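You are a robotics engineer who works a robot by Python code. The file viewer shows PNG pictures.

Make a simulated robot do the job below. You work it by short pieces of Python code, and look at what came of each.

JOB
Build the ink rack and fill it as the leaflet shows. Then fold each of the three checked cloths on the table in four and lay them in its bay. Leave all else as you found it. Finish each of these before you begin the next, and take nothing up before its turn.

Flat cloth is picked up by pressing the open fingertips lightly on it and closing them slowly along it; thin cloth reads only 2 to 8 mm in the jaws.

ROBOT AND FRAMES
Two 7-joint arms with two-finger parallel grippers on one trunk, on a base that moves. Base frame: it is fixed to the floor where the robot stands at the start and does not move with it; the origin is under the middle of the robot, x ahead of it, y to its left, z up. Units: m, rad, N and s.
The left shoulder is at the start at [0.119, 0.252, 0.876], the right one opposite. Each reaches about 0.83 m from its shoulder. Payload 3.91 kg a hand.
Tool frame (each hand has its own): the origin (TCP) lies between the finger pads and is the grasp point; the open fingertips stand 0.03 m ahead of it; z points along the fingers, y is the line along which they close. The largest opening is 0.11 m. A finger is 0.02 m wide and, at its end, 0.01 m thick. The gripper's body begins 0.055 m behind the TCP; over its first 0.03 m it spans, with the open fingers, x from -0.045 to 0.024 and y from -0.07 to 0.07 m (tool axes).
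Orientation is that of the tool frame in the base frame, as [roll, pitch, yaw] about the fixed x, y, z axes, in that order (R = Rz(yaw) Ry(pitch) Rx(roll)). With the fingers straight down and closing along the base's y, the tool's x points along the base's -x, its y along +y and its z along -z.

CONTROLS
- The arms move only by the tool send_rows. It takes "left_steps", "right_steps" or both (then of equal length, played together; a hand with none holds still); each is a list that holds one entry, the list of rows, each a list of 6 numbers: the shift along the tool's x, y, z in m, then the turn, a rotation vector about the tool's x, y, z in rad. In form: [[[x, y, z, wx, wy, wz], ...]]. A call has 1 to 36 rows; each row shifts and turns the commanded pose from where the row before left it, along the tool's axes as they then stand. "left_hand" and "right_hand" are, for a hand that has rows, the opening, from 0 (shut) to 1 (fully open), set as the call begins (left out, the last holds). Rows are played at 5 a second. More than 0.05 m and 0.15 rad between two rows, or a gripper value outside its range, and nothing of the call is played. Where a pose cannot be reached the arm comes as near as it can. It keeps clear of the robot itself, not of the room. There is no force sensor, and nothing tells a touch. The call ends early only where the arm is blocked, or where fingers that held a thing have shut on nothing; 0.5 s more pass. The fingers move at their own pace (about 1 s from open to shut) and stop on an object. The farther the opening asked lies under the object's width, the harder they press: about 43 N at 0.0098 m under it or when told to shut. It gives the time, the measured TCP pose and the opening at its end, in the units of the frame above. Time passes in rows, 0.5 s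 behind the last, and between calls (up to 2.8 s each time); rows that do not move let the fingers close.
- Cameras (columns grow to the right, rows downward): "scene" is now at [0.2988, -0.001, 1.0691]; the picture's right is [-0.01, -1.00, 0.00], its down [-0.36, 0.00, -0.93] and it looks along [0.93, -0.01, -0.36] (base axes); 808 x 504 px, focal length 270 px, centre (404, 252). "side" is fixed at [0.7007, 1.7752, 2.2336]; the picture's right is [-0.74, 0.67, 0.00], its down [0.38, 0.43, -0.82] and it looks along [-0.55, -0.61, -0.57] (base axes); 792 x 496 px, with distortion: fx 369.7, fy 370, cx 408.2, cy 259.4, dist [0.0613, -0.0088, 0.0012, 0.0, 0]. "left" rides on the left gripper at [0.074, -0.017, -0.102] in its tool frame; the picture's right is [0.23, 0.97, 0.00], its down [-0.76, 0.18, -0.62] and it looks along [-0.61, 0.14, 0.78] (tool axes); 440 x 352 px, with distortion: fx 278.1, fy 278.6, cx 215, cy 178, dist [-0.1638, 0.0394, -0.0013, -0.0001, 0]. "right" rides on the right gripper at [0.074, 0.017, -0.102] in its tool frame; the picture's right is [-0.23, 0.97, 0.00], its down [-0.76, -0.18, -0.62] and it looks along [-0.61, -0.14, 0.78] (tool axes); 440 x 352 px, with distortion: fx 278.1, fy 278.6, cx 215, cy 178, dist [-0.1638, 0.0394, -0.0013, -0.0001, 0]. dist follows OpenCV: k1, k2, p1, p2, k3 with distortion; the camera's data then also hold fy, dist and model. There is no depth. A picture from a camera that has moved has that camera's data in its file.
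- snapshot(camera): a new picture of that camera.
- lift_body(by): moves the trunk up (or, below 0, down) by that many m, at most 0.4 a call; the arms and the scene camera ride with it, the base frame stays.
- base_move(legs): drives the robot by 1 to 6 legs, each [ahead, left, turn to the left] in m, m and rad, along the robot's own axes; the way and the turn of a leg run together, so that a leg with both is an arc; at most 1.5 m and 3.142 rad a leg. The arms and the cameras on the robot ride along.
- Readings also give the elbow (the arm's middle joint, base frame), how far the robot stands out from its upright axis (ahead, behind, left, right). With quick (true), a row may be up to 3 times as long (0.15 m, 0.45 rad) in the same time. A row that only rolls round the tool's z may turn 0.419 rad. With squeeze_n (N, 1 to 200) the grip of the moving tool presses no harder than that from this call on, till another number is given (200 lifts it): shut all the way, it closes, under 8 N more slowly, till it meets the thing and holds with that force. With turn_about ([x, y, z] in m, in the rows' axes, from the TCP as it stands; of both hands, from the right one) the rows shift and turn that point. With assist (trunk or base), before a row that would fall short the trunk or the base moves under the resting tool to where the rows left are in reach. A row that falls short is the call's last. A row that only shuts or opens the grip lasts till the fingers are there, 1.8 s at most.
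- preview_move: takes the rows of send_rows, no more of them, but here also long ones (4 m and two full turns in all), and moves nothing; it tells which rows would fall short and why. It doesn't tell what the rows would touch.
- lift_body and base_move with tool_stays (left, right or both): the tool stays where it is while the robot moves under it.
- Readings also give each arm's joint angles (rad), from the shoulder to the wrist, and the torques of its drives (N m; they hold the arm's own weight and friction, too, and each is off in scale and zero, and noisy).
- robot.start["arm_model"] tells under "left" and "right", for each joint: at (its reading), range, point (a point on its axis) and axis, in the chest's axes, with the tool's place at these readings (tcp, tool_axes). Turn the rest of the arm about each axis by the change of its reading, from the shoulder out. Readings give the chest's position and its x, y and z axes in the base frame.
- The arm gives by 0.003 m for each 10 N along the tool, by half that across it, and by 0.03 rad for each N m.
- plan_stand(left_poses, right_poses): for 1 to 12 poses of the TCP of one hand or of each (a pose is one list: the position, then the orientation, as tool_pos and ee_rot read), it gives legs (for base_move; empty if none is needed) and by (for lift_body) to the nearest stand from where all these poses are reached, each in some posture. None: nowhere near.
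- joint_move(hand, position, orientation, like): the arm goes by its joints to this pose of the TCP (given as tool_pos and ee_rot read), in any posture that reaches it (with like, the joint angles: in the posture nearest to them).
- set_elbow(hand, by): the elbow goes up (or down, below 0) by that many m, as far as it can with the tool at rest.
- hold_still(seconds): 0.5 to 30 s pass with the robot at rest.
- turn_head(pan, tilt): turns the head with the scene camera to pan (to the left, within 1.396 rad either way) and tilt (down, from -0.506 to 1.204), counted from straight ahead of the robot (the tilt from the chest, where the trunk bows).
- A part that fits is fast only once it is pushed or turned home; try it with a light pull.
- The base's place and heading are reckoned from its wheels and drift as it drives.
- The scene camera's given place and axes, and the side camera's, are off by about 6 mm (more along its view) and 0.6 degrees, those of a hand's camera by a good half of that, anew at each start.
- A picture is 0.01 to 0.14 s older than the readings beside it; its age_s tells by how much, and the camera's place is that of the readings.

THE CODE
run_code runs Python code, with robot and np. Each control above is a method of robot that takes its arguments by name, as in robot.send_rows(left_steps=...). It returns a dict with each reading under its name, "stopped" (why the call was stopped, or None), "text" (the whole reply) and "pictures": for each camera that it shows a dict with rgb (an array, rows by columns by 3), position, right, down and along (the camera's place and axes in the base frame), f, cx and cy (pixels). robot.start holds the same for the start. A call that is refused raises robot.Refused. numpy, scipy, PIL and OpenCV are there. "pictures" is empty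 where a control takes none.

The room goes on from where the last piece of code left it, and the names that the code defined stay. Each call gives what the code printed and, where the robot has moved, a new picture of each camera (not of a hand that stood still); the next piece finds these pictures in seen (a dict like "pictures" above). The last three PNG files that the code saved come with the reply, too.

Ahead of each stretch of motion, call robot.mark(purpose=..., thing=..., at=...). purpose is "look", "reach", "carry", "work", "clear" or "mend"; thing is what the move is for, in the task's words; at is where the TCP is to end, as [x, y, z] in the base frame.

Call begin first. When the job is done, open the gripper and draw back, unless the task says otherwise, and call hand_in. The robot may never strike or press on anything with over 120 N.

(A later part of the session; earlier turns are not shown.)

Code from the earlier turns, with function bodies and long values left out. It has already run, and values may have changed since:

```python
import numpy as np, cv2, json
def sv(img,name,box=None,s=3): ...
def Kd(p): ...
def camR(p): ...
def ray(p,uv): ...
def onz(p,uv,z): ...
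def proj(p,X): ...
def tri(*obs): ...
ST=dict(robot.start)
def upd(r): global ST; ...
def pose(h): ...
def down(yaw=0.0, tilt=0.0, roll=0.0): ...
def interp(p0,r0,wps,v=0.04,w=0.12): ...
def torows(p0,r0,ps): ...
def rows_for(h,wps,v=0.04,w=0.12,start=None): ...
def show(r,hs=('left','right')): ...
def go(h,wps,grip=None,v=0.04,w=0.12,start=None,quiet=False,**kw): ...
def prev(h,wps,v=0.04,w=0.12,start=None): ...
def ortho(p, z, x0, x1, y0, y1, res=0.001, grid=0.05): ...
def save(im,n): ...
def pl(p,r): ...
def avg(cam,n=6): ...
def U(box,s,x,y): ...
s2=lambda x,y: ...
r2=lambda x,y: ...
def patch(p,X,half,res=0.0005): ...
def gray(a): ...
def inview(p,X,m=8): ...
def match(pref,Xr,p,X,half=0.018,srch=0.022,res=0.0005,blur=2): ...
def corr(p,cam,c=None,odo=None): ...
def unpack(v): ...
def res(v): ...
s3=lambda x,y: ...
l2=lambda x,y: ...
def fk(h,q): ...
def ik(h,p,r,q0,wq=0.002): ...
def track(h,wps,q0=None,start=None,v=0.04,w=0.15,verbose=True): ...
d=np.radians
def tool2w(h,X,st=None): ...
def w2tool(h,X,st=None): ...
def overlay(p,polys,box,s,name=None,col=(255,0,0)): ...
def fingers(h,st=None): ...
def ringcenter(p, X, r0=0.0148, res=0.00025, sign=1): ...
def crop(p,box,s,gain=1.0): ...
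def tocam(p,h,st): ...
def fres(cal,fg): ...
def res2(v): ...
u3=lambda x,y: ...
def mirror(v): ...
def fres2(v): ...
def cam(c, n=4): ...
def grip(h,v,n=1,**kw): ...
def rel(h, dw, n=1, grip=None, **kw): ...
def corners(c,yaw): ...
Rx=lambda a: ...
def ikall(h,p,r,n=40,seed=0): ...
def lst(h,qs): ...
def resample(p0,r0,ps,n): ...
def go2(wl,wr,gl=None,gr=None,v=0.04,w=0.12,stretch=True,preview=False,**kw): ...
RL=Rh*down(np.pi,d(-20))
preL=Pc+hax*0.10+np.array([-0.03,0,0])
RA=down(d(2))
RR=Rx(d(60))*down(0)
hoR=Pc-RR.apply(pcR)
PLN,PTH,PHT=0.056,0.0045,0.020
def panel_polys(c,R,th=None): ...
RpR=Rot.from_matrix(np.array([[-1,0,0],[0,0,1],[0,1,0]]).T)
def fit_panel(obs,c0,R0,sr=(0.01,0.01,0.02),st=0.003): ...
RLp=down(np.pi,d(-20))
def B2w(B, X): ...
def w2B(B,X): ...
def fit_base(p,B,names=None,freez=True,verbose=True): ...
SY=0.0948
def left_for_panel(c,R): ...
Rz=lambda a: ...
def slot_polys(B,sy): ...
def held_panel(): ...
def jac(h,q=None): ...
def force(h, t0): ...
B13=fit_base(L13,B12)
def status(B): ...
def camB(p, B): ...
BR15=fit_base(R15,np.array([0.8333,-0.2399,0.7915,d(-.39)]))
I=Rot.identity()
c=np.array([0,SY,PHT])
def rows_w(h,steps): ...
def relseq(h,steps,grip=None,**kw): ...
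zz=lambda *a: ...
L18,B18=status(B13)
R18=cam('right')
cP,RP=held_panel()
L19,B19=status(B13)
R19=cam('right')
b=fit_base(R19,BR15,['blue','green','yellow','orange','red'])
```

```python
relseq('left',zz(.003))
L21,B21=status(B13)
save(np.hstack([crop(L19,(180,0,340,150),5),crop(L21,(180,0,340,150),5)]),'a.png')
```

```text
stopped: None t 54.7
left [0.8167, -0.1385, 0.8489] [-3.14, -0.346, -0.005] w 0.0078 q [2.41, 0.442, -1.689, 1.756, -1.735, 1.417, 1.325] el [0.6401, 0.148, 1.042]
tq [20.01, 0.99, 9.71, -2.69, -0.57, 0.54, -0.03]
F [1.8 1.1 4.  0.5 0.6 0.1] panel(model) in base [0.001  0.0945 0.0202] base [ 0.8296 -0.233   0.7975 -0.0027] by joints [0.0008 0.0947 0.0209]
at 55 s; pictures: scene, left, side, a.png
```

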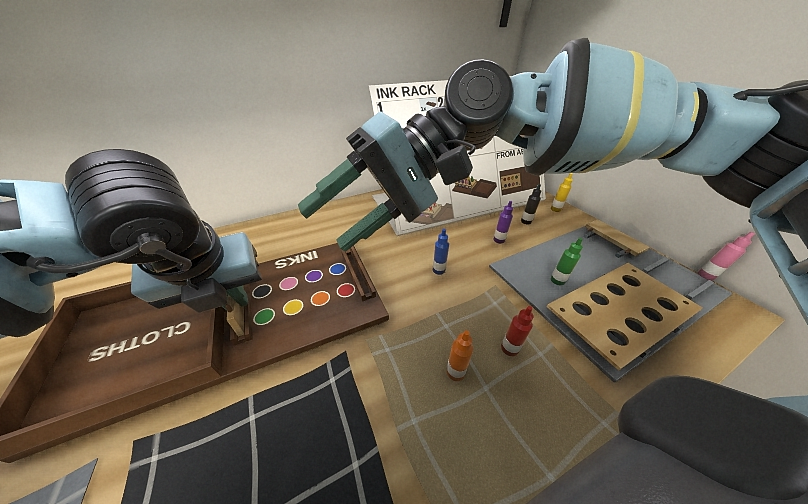

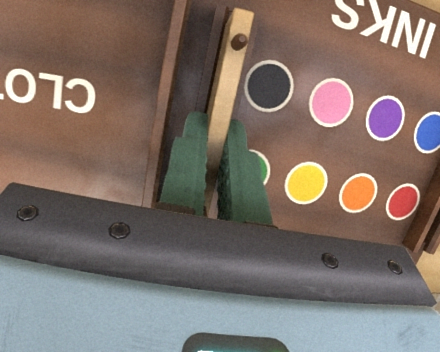

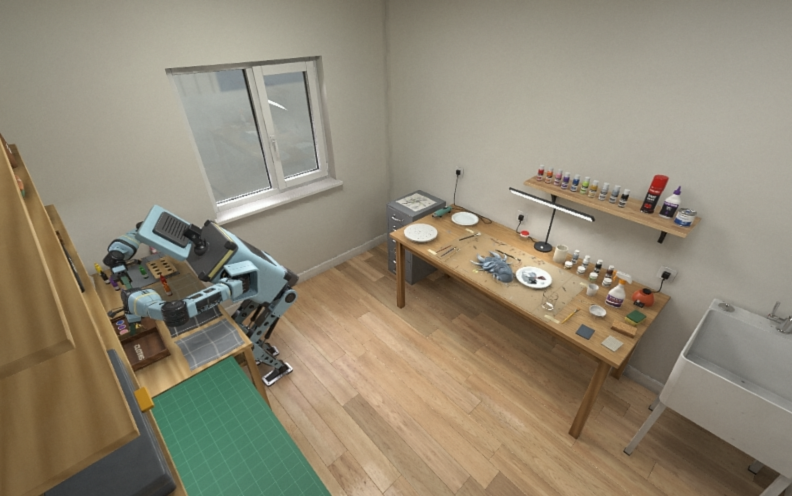

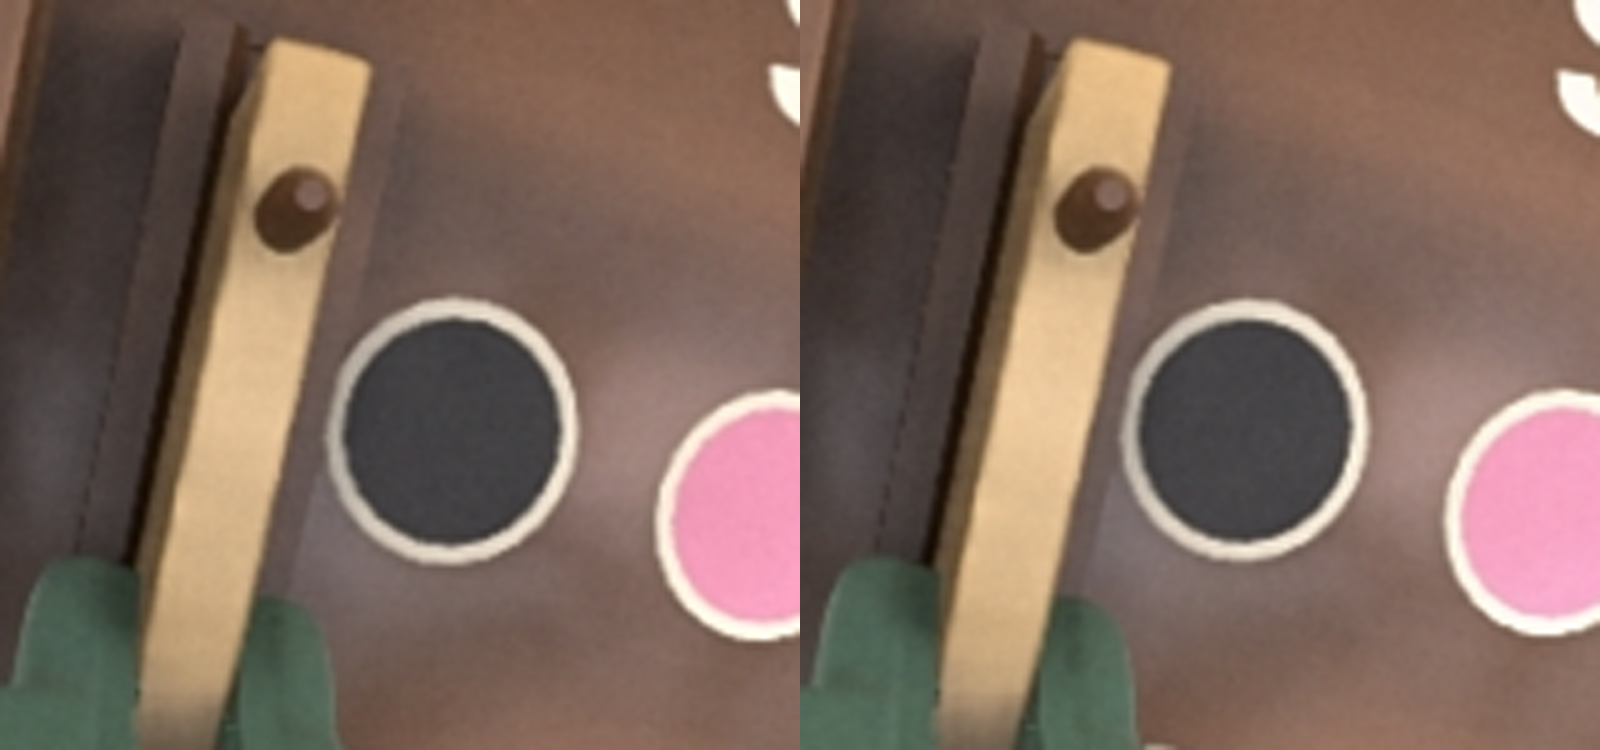

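```python
relseq('left',zz(.006,.006,0,-.006,-.006,-.005,-.004,-.004,-.004,-.004,0))
L22,B22=status(B13)
relseq('left',zz(.005,.005,.0045))
robot.mark(purpose='clear',thing='first side panel',at=list(pose('left')[0]+[0,0,0.05]))
grip('left',0.0145/0.11)
relseq('left',[[-0.002,0,0.012],[-0.004,0,0.02]])
L23=cam('left');R23=cam('right');S23=cam('scene')
b=fit_base(R23,BR15,['blue','green','yellow','orange','red']);B23=fit_base(L23,B13)
save(np.hstack([overlay(camB(L23,B23),panel_polys(c,I),(160,0,290,210),5),overlay(camB(R23,b),panel_polys(c,I),(140,60,240,180),9)[:1050]]),'a.png')
```

```text
stopped: None t 56.9
left [0.8164, -0.1387, 0.8441] [3.141, -0.361, -0.003] w 0.0078 q [2.393, 0.445, -1.689, 1.765, -1.765, 1.41, 1.335] el [0.6398, 0.1499, 1.037]
tq [5.2, -0.61, -1.0, 0.58, 1.49, 0.44, 0.16]
F [ -2.    0.2 -27.3   0.   -0.2   0.1] panel(model) in base [0.0009 0.0945 0.0157] base [ 0.8299 -0.2333  0.7974 -0.0019] by joints [0.0009 0.0944 0.0164]
stopped: None t 57.8
left [0.8168, -0.1387, 0.8445] [-3.14, -0.354, -0.005] w 0.0078 q [2.396, 0.445, -1.686, 1.763, -1.758, 1.417, 1.333] el [0.6399, 0.1489, 1.0379]
tq [17.91, 0.29, 8.39, -1.97, -0.41, 0.49, -0.03]
stopped: None t 58.5
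left [0.8169, -0.1374, 0.8438] [-3.138, -0.349, -0.005] w 0.0148 q [2.395, 0.447, -1.684, 1.761, -1.754, 1.419, 1.328] el [0.64, 0.1501, 1.0371]
stopped: None t 59.4
left [0.8103, -0.1374, 0.8747] [-3.138, -0.347, -0.005] w 0.0148 q [2.45, 0.45, -1.663, 1.77, -1.693, 1.454, 1.323] el [0.636, 0.1511, 1.056]
tq [19.37, -0.63, 9.28, -1.73, -0.29, -0.09, -0.02]
base [ 0.8335 -0.2395  0.7912] yaw -0.40 ['blue', 'green', 'yellow', 'orange', 'red'] [ 0.  -0.   0.1 -0.  -0.   0.1 -0.1  0.   0.  -0.1]
base [ 0.8298 -0.2329  0.7963] yaw -0.10 ['black', 'pink', 'purple', 'blue', 'yellow', 'orange', 'red'] [ 0.2  0.  -0.  -0.1 -0.1 -0.2  0.  -0.2  0.   0.2 -0.1  0.1 -0.1  0.1]
at 59 s; pictures: scene, left, side, a.png
```

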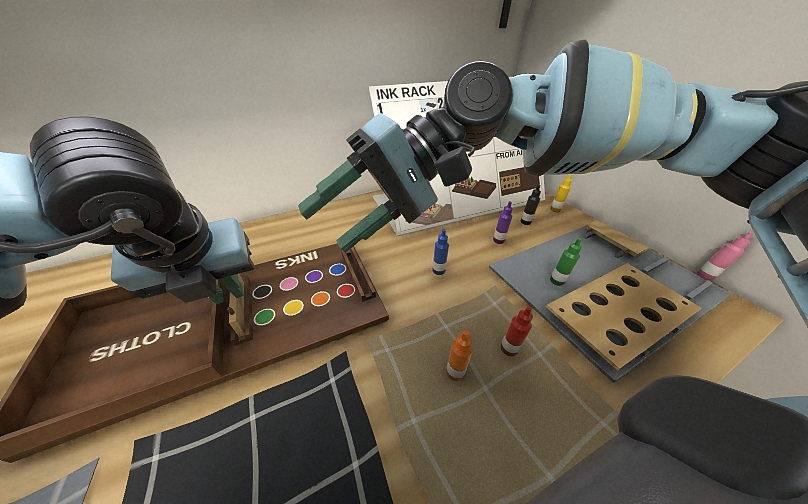

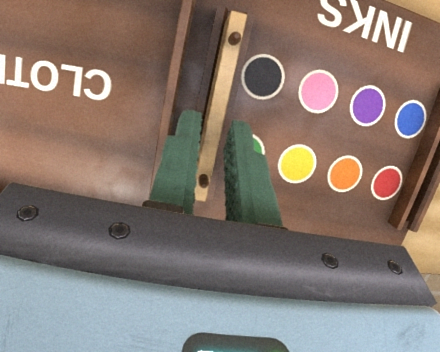

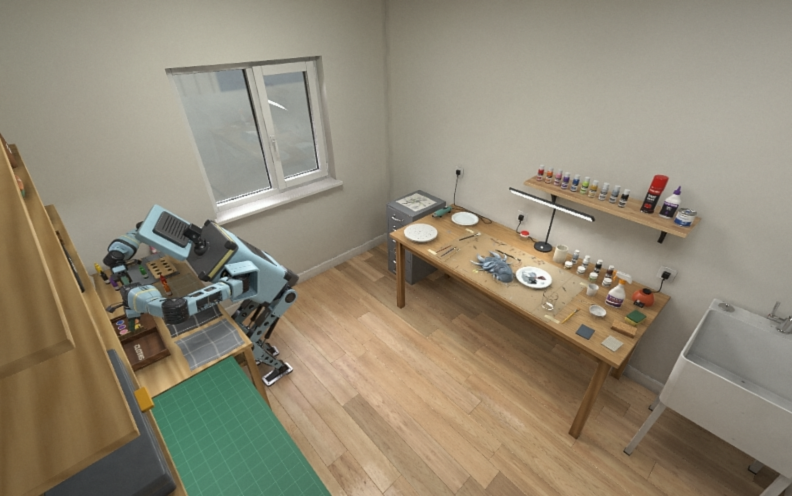

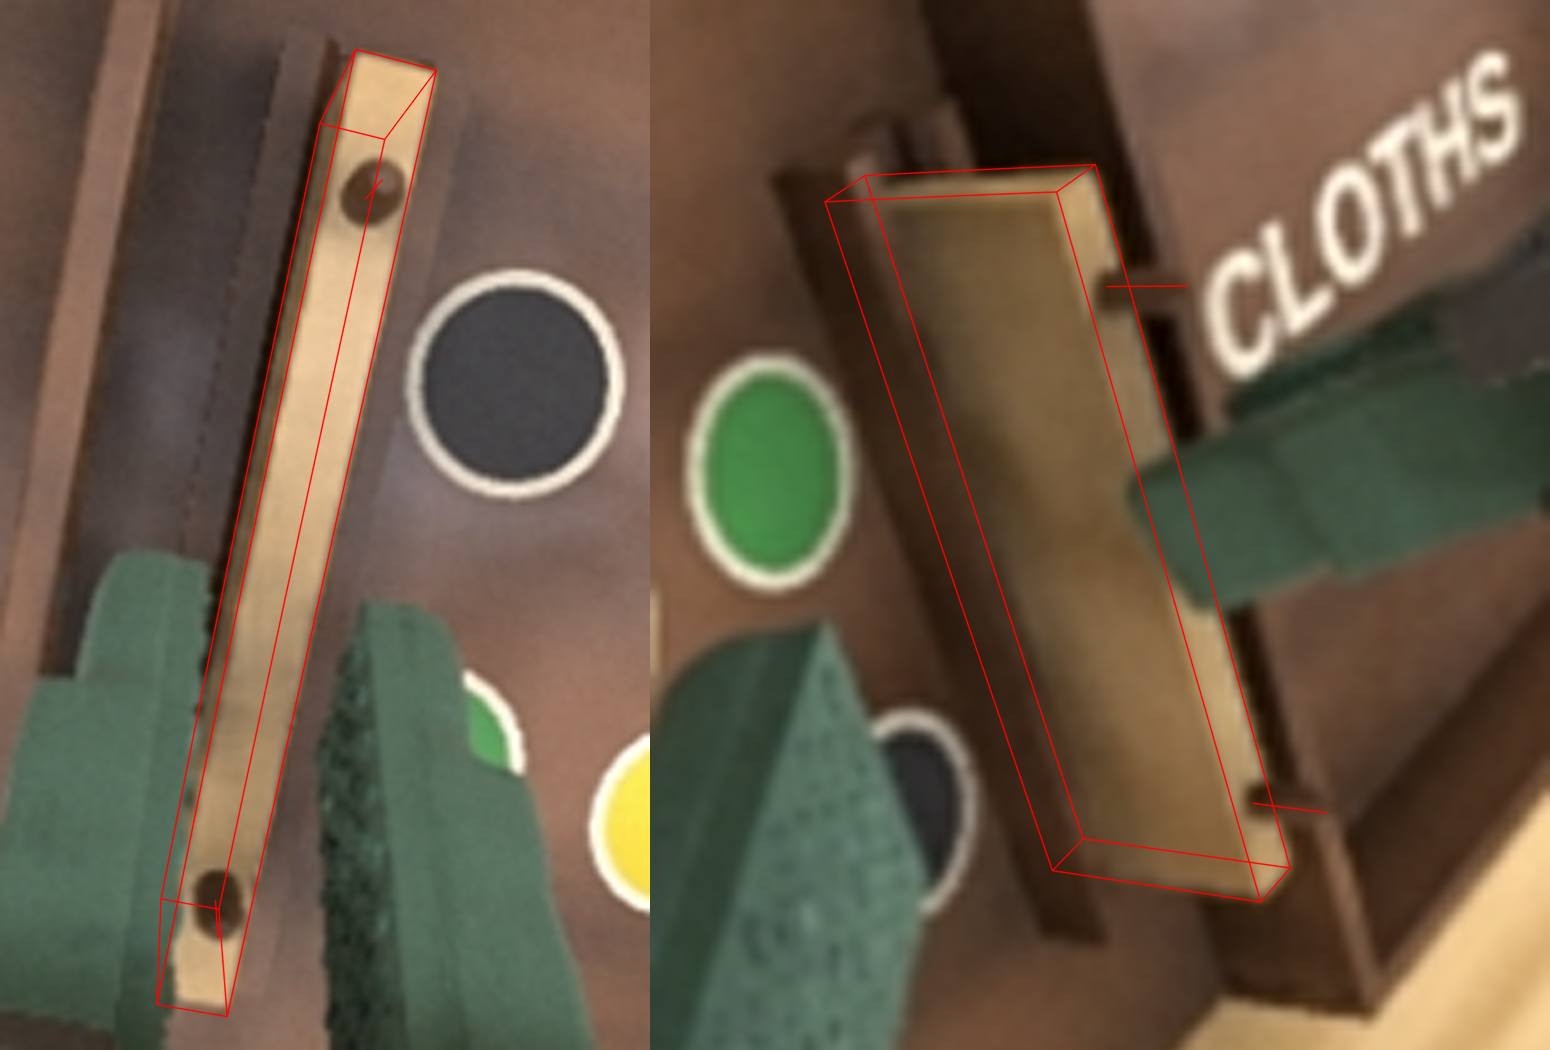

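```python
gB=np.array([0.7135,-0.8578,0.8195])
wl=[([0.79,-0.14,0.93],down(np.pi,d(-20))),(preL,RL)]
wr=[([0.72,-0.55,1.01],Rx(d(28))*down(0)),([0.713,-0.80,0.99],RA),(gB+[0,0.003,0.075],RA)]
rr=go2(wl,wr,preview=True)
if 'every row' in rr['text']:
    robot.mark(purpose='reach',thing='second side panel',at=list(gB))
    go2(wl,wr,gl=0.03/0.11,gr=0.056/0.11)
    R24=cam('right')
    save(ortho(R24,0.802,0.62,0.86,-0.96,-0.72,0.00025,0.02),'a.png')
```

```text
17 every row is in reach
stopped: None t 63.2
left [0.7096, -0.1906, 1.0174] [2.588, -0.302, 0.18] w 0.03 q [2.55, 0.588, -1.33, 2.033, -1.461, 1.29, 1.634] el [0.606, 0.1929, 1.086]
right [0.7134, -0.8556, 0.8943] [3.141, -0.003, -3.103] w 0.056 q [-0.293, 1.768, 1.105, 1.283, 1.639, -1.761, -0.147] el [0.4181, -0.7931, 1.0249]
at 63 s; pictures: scene, right, left, side, a.png
```

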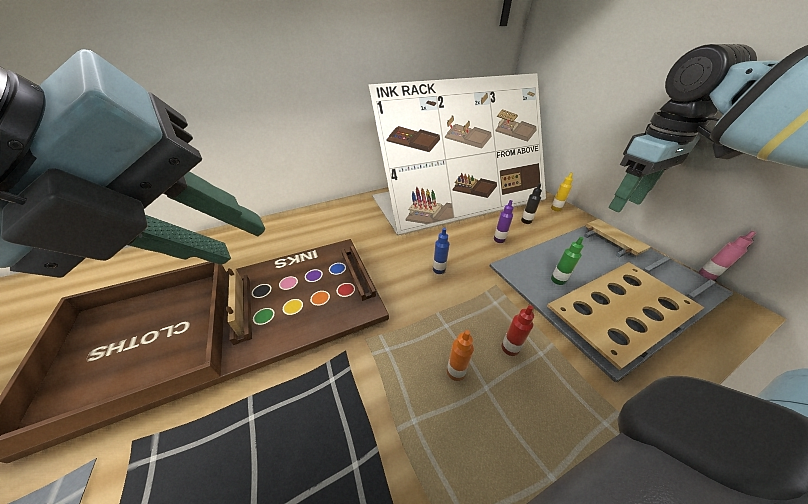

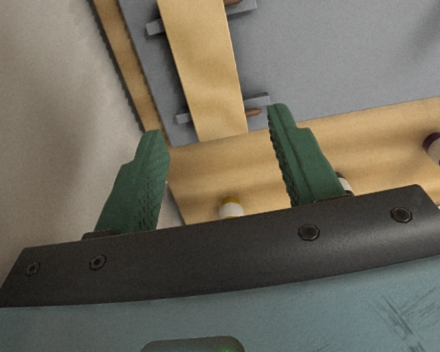

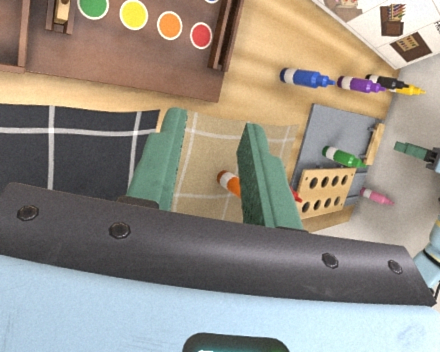

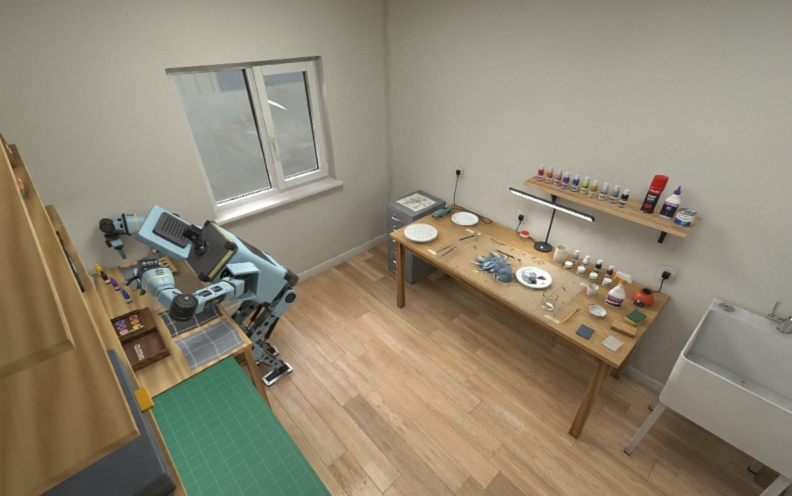

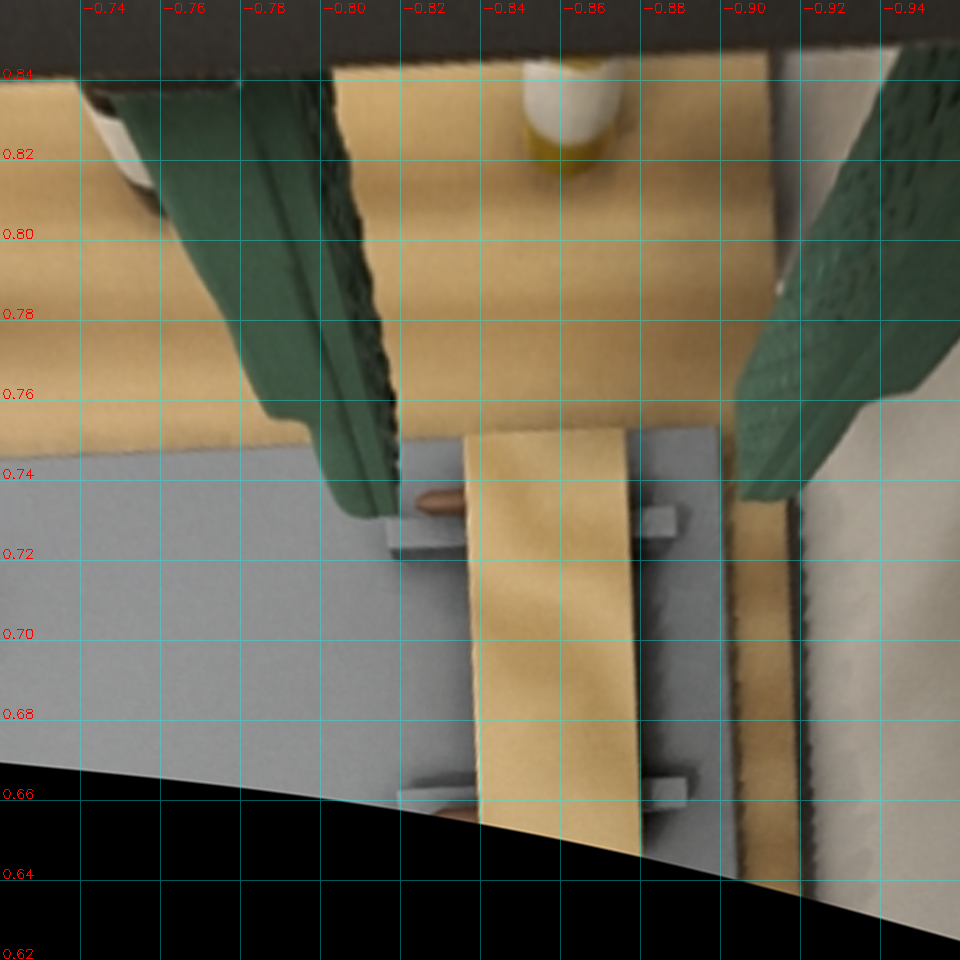

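```python
gB=np.array([0.7113,-0.8577,0.8195])
go('right',[(gB+[0,0,0.035],RA,0.022),(gB,RA,0.014)])
grip('right',0,squeeze_n=25)
R25=cam('right');sv(R25['rgb'],'a.png',(100,0,300,220),4)
if 0.037<ST['right_grip_width']<0.041:
    wr=[(gB+[0,0.005,0.06],RA,0.025),([0.713,-0.80,0.98],down(0)),([0.72,-0.55,1.0],Rx(d(28))*down(0)),(hoR+[0,-0.06,0.005],RR),(hoR,RR,0.02)]
    rr=prev('right',wr)
    if 'every row' in rr['text']:
        robot.mark(purpose='carry',thing='second side panel',at=list(hoR))
        go('right',wr)
        L26=cam('left');R26=cam('right');S26=cam('scene')
        cP=tool2w('right',[0.015,0,0.0205]);RP=pose('right')[1]*RpR
        save(np.hstack([overlay(R26['T'],panel_polys(np.array([0.015,0,0.0205]),RpR),(100,0,300,220),4),overlay(L26,panel_polys(cP,RP),(170,0,270,220),4)]),'b.png')
        save(np.hstack([crop(L26,(210,5,250,45),16),crop(L26,(185,138,225,178),16)]),'c.png')
```

```text
stopped: None t 64.7
right [0.7122, -0.857, 0.8193] [-3.14, -0.001, -3.112] w 0.056 q [-0.391, 1.726, 1.016, 1.337, 1.651, -1.571, -0.127] el [0.41, -0.7968, 1.0069]
stopped: None t 65.6
right [0.7119, -0.857, 0.8193] [-3.136, 0.005, -3.112] w 0.0389 q [-0.387, 1.719, 1.016, 1.344, 1.646, -1.567, -0.124] el [0.4079, -0.7971, 1.0071]
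24 every row is in reach
stopped: None t 70.9
right [0.7552, -0.2595, 0.9442] [2.091, -0.002, -3.141] w 0.0389 q [-0.648, 2.372, 1.375, 1.876, 2.496, -0.654, 0.696] el [0.586, -0.682, 1.0502]
at 71 s; pictures: scene, right, side, a.png, b.png, c.png
```

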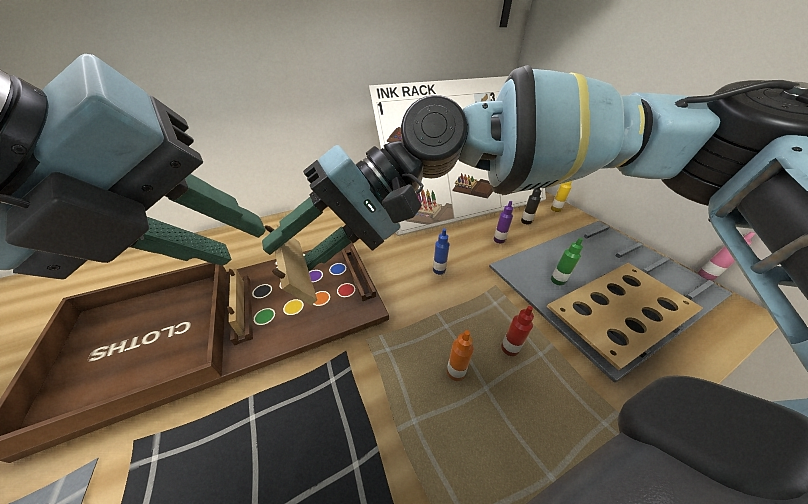

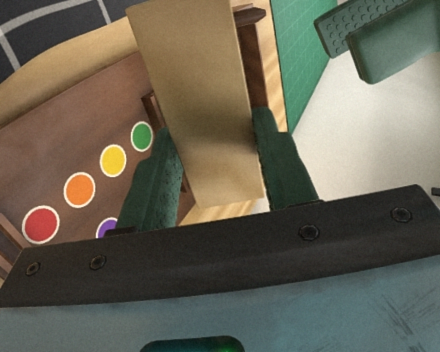

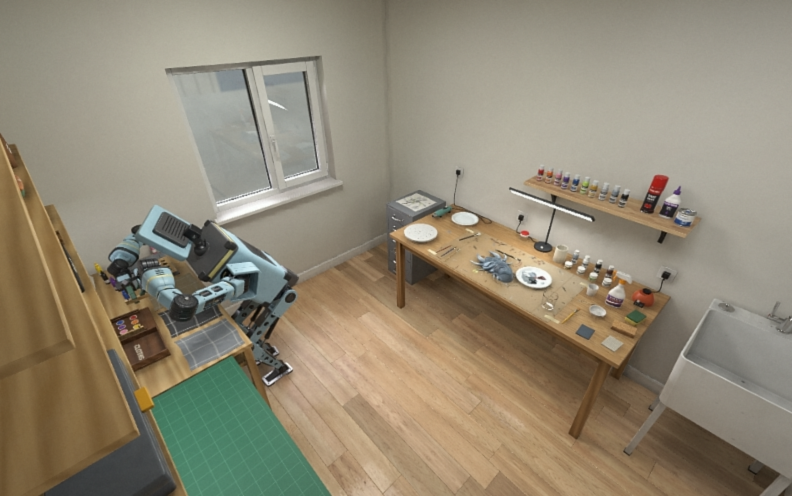

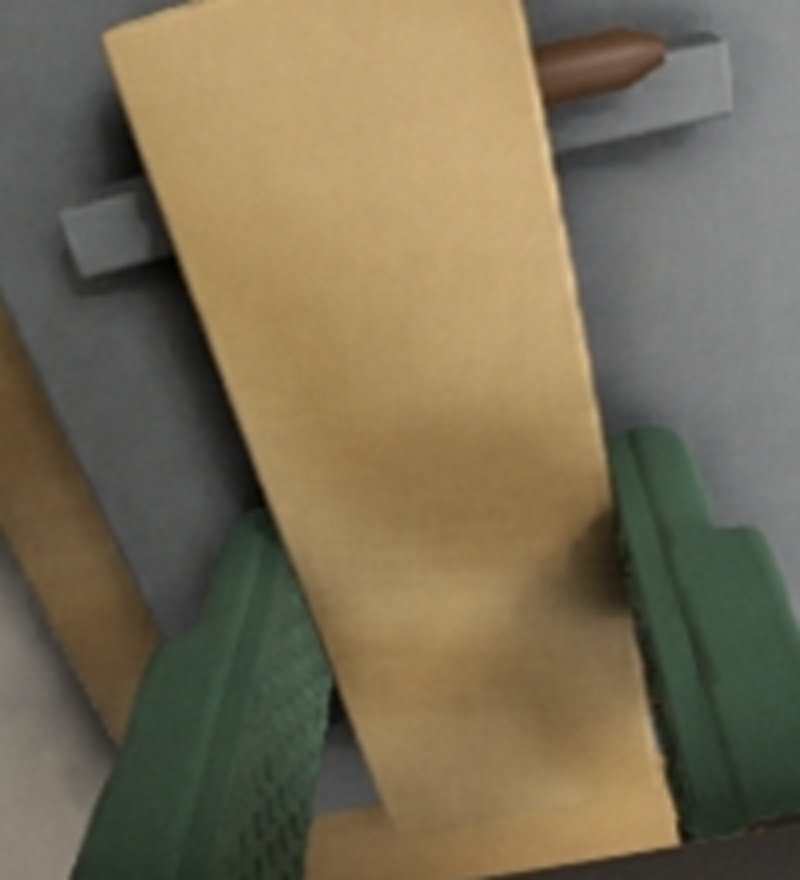

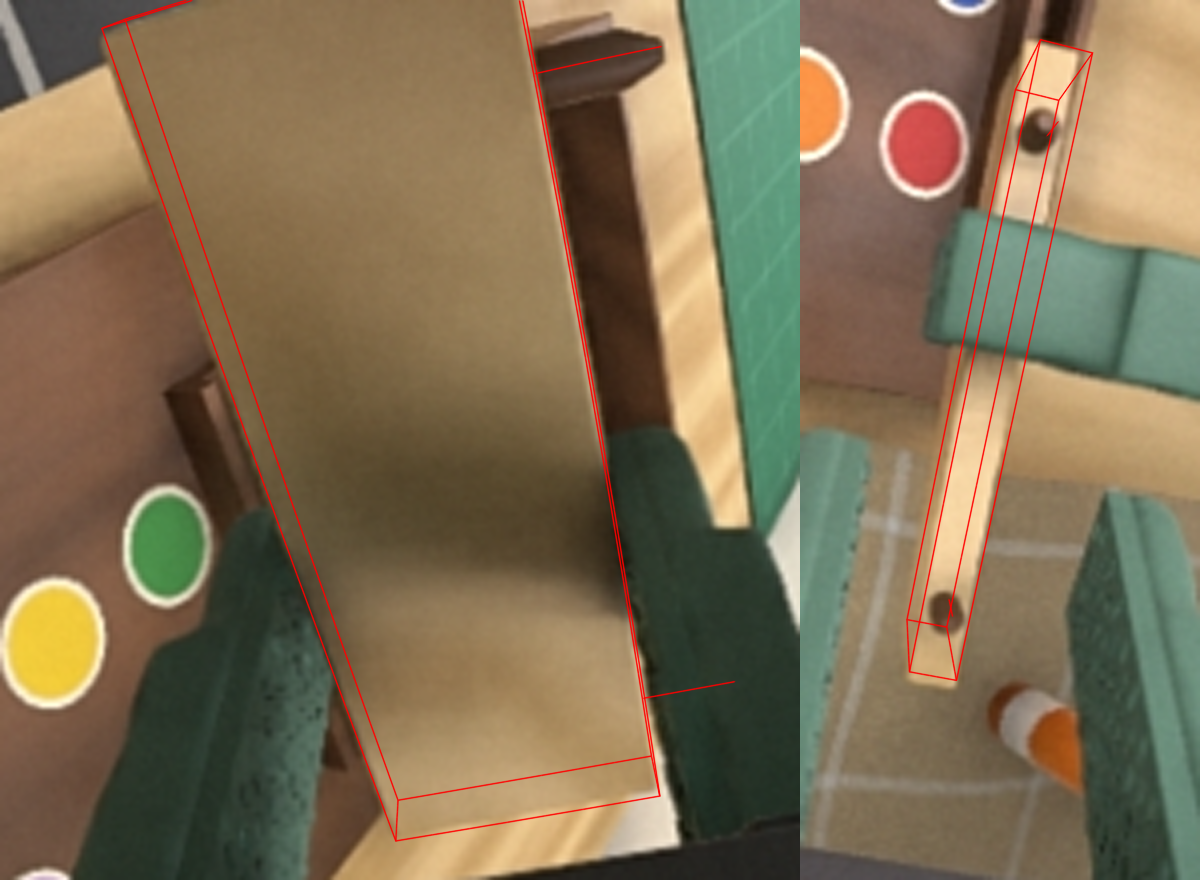

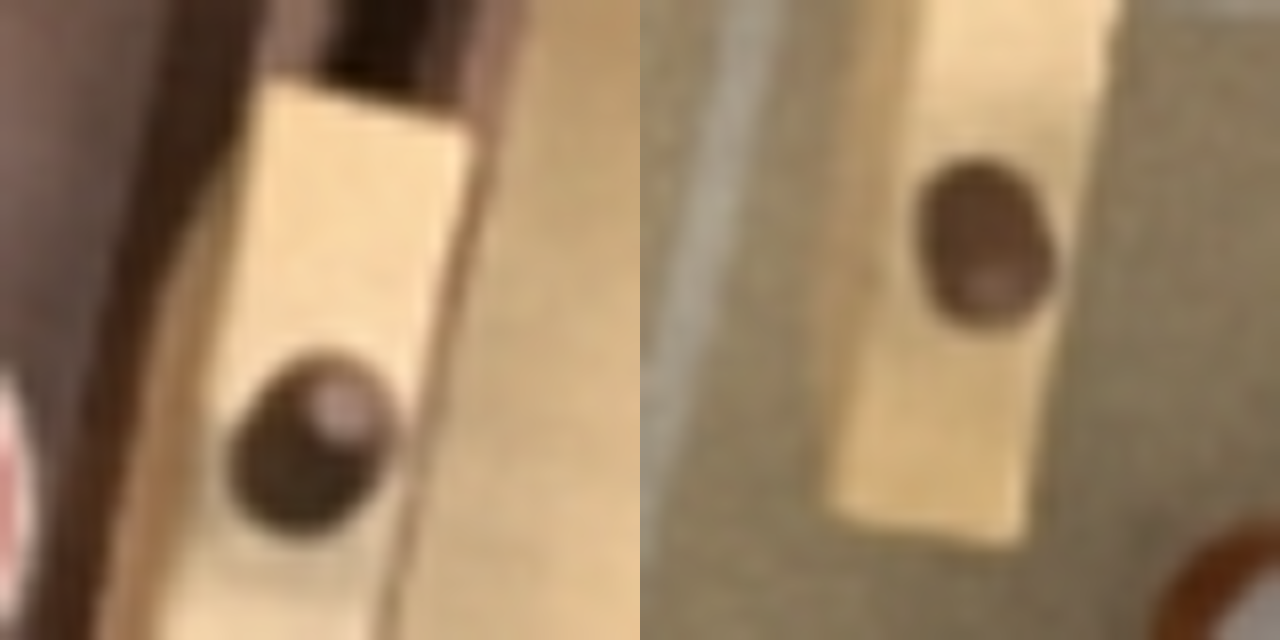

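```python
obs=[(L26,[PLN,PTH,PHT],U((210,5),16,262,75)),(L26,[PLN,-PTH,PHT],U((210,5),16,478,125)),(L26,[-PLN,PTH,PHT],U((185,138),16,830-640,518)),(L26,[-PLN,-PTH,PHT],U((185,138),16,1022-640,552))]
cP2,RP2=fit_panel(obs,cP,RP,sr=(0.01,0.005,0.02))
tipP=np.array([-0.004,0,0.007]);tcpP=tipP-RLp.apply([0,0,0.03])
gL=cP2+RP2.apply(tcpP);RLg=RP2*RLp;print(gL,w2tool('left',gL))
robot.mark(purpose='reach',thing='second side panel',at=list(gL))
go('left',[(gL-RLg.apply([0,0,0.035]),RLg,0.02),(gL,RLg,0.012)],grip=0.026/0.11)
L27=cam('left')
grip('left',0)
if 0.007<ST['left_grip_width']<0.0095:
    robot.mark(purpose='clear',thing='second side panel',at=list(tool2w('right',[0,0,-0.06])))
    grip('right',0.056/0.11)
    go('right',[(tool2w('right',[0,0,-0.06]),None,0.02)])
L28=cam('left');S28=cam('scene');R28=cam('right')
cP,RP=held_panel()
save(np.hstack([overlay(L28,panel_polys(cP,RP),(150,0,290,220),5),overlay(S28,panel_polys(cP,RP),(220,200,330,310),10)]),'a.png')
overlay(R28,panel_polys(cP,RP),(60,0,380,230),4,'b.png')
```

```text
fit d [-0.0011  0.0013  0.0027] rot deg [-0.0384  0.0067  1.2156] th 0.009110313505090147 res [ 0.1  0.1 -0.  -0.  -0.2  0.2  0.1 -0.4]
[ 0.7249 -0.222   0.9665] [-0.0065  0.0019  0.0612]
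stopped: None t 72.3
left [0.7249, -0.2222, 0.9661] [2.597, -0.292, 0.199] w 0.0258 q [2.487, 0.504, -1.431, 2.018, -1.597, 1.211, 1.709] el [0.6249, 0.167, 1.07]
stopped: None t 72.8
left [0.7249, -0.2224, 0.9663] [2.595, -0.293, 0.199] w 0.0076 q [2.487, 0.503, -1.431, 2.016, -1.599, 1.211, 1.709] el [0.6249, 0.167, 1.07]
stopped: None t 73.4
right [0.7552, -0.2595, 0.9441] [2.091, -0.002, -3.141] w 0.056 q [-0.646, 2.372, 1.375, 1.876, 2.496, -0.656, 0.698] el [0.586, -0.682, 1.0502]
stopped: None t 74.6
right [0.7552, -0.3117, 0.9736] [2.091, -0.004, -3.141] w 0.056 q [-0.607, 2.248, 1.412, 1.866, 2.552, -0.801, 0.656] el [0.557, -0.7121, 1.0519]
at 75 s; pictures: scene, right, left, side, a.png, b.png
```

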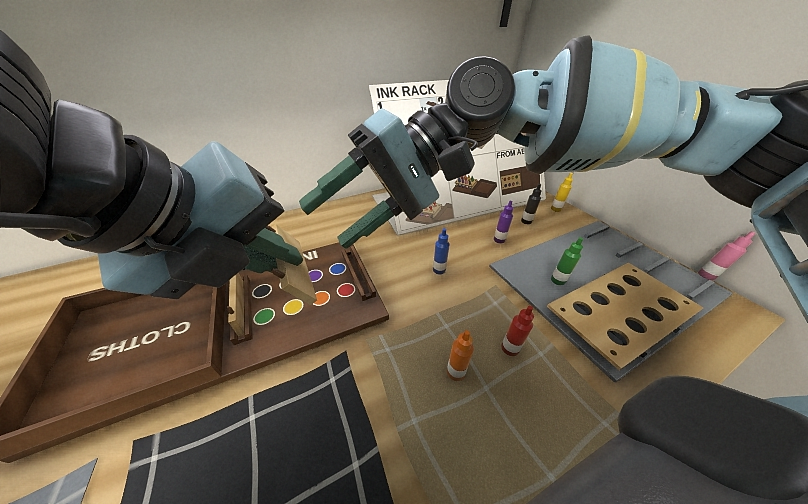

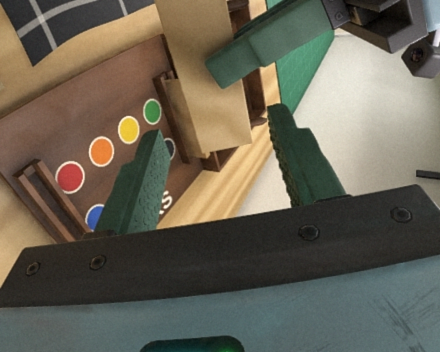

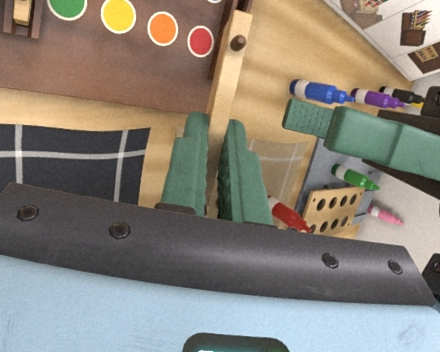

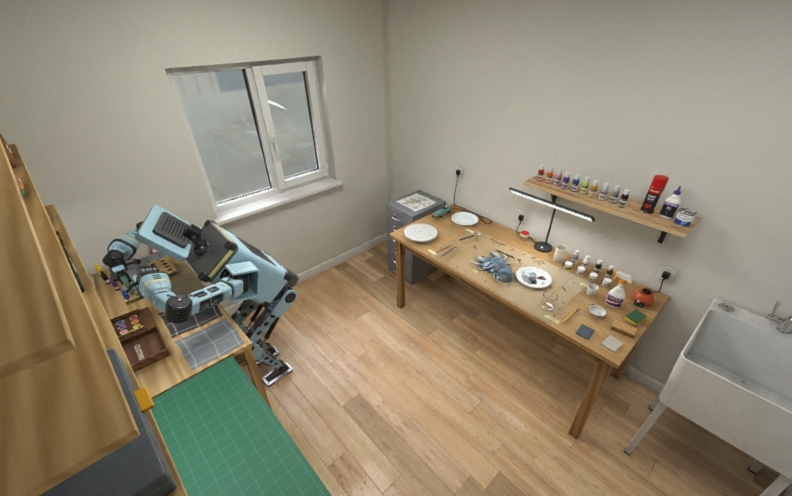

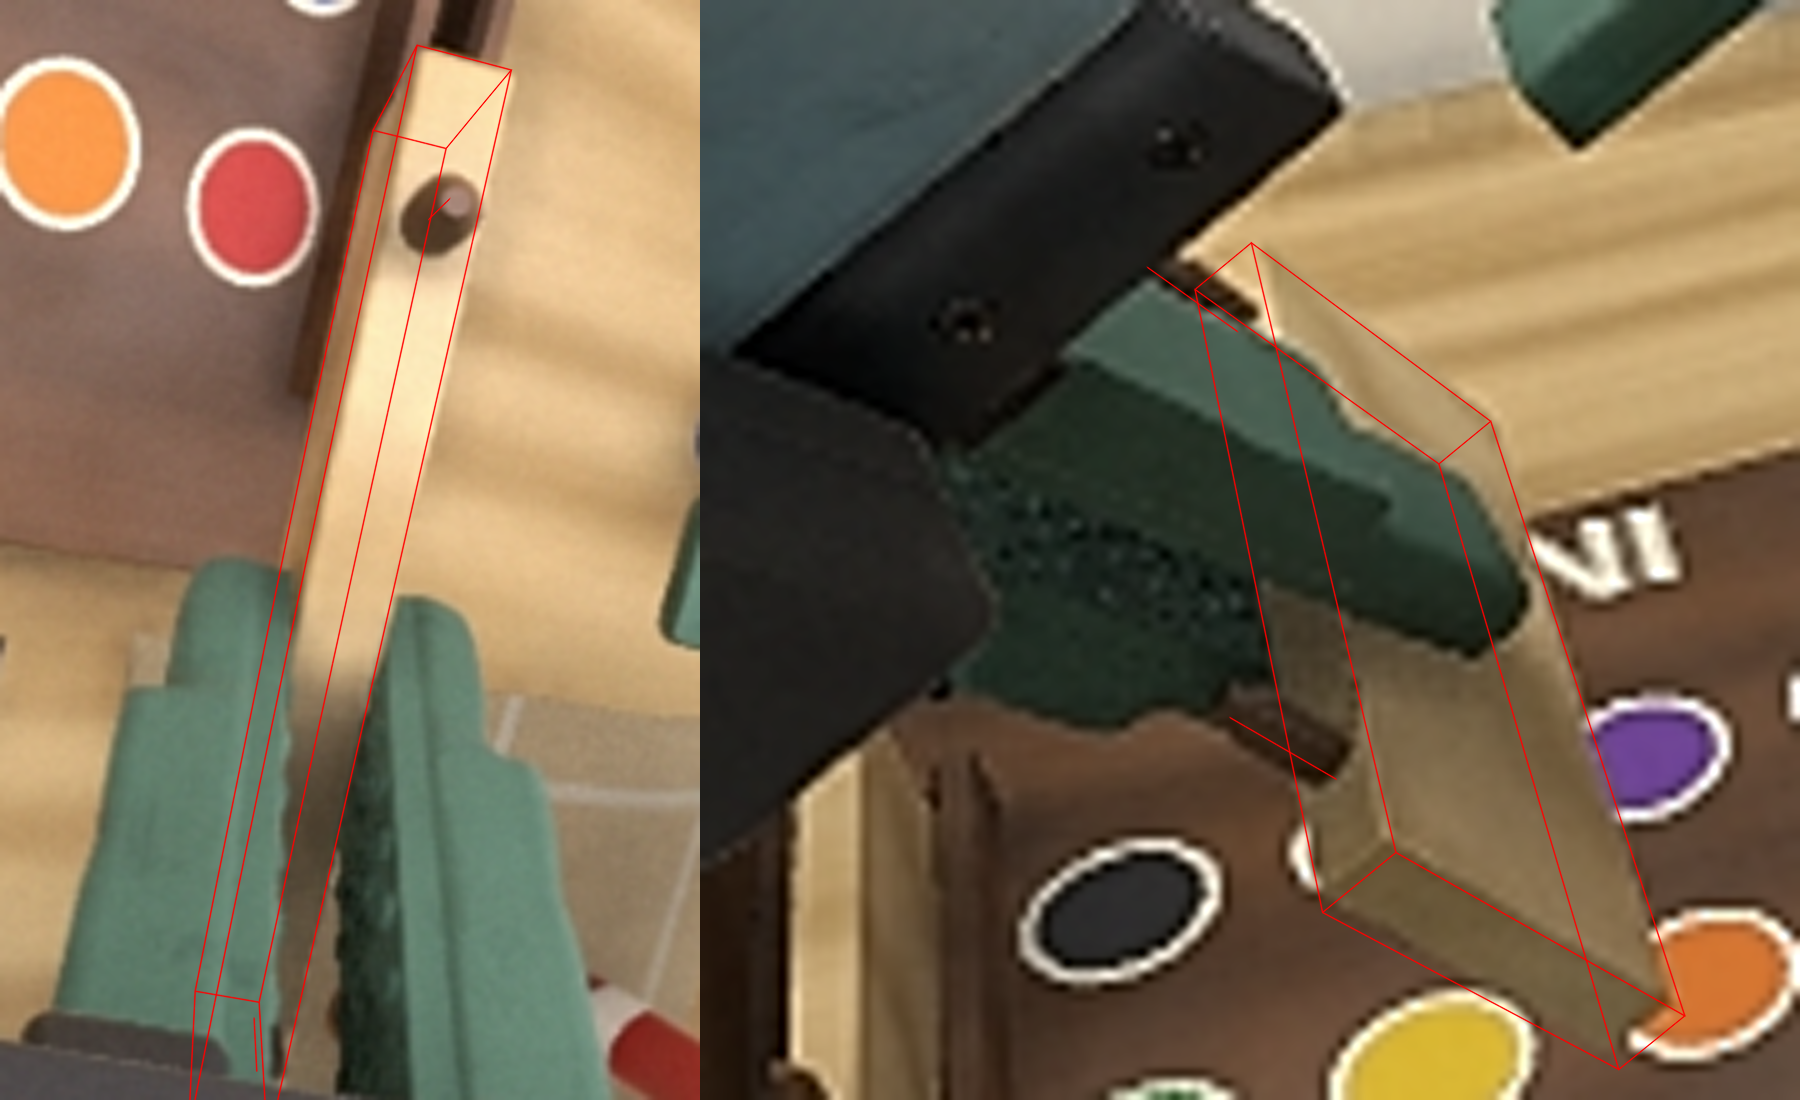

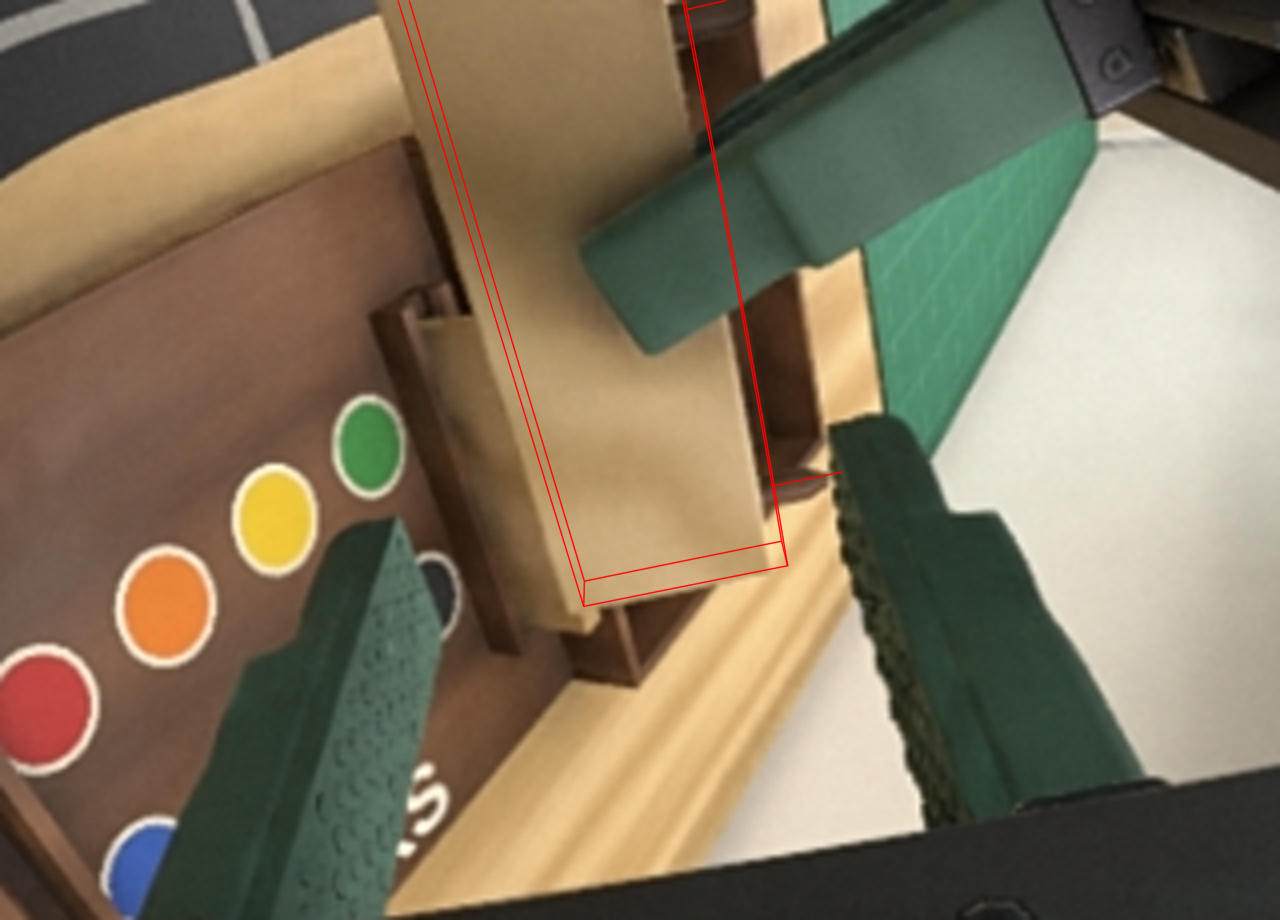

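```python
Bc=B13.copy();Bc[3]=d(-0.2)
tgt=B2w(Bc,[0.0003,-SY,0.016+0.005+PHT]);p1,R1=left_for_panel(tgt,Rz(Bc[3]))
wl=[([0.76,-0.25,0.955],Rx(d(-18))*down(np.pi,d(-20)),0.02),(p1+[-0.008,0,0.03],R1,0.025),(p1,R1,0.012)]
wr=[([0.73,-0.52,1.0],Rx(d(45))*down(0))]
rr=go2(wl,wr,preview=True,stretch=False)
if 'every row' in rr['text']:
    robot.mark(purpose='carry',thing='second side panel',at=list(p1-[0,0,0.023]))
    go2(wl,wr,stretch=False)
    L29=cam('left');S29=cam('scene');R29=cam('right')
    B29=fit_base(L29,Bc);cP,RP=held_panel();print(w2B(B29,cP),RP.as_euler('xyz',degrees=True))
    overlay(L29,panel_polys(cP,RP)+slot_polys(B29,-SY),(150,0,300,150),8,'a.png')
    sv(R29['rgb'],'b.png',(100,0,300,200),5);sv(S29['rgb'],'c.png',(300,200,420,330),8)
```

```text
11 every row is in reach
stopped: None t 77.2
left [0.8153, -0.3276, 0.8726] [3.141, -0.344, -0.002] w 0.0076 q [2.456, -0.119, -1.682, 1.237, -1.63, 1.443, 1.36] el [0.6501, -0.0359, 1.059]
right [0.7303, -0.5201, 1.0001] [2.353, 0.0, -3.141] w 0.056 q [-0.419, 1.913, 1.388, 1.73, 2.463, -1.417, 0.56] el [0.46, -0.7761, 1.046]
base [ 0.8297 -0.2315  0.7982] yaw -0.19 ['pink', 'purple', 'blue', 'yellow', 'orange', 'red'] [ 0.3 -0.2  0.  -0.2 -0.2 -0.3  0.2  0.2  0.   0.3 -0.3  0.3]
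[-0.     -0.0961  0.0391] [-0.032   0.2902 -0.1262]
at 77 s; pictures: scene, right, left, side, a.png, b.png, c.png
```

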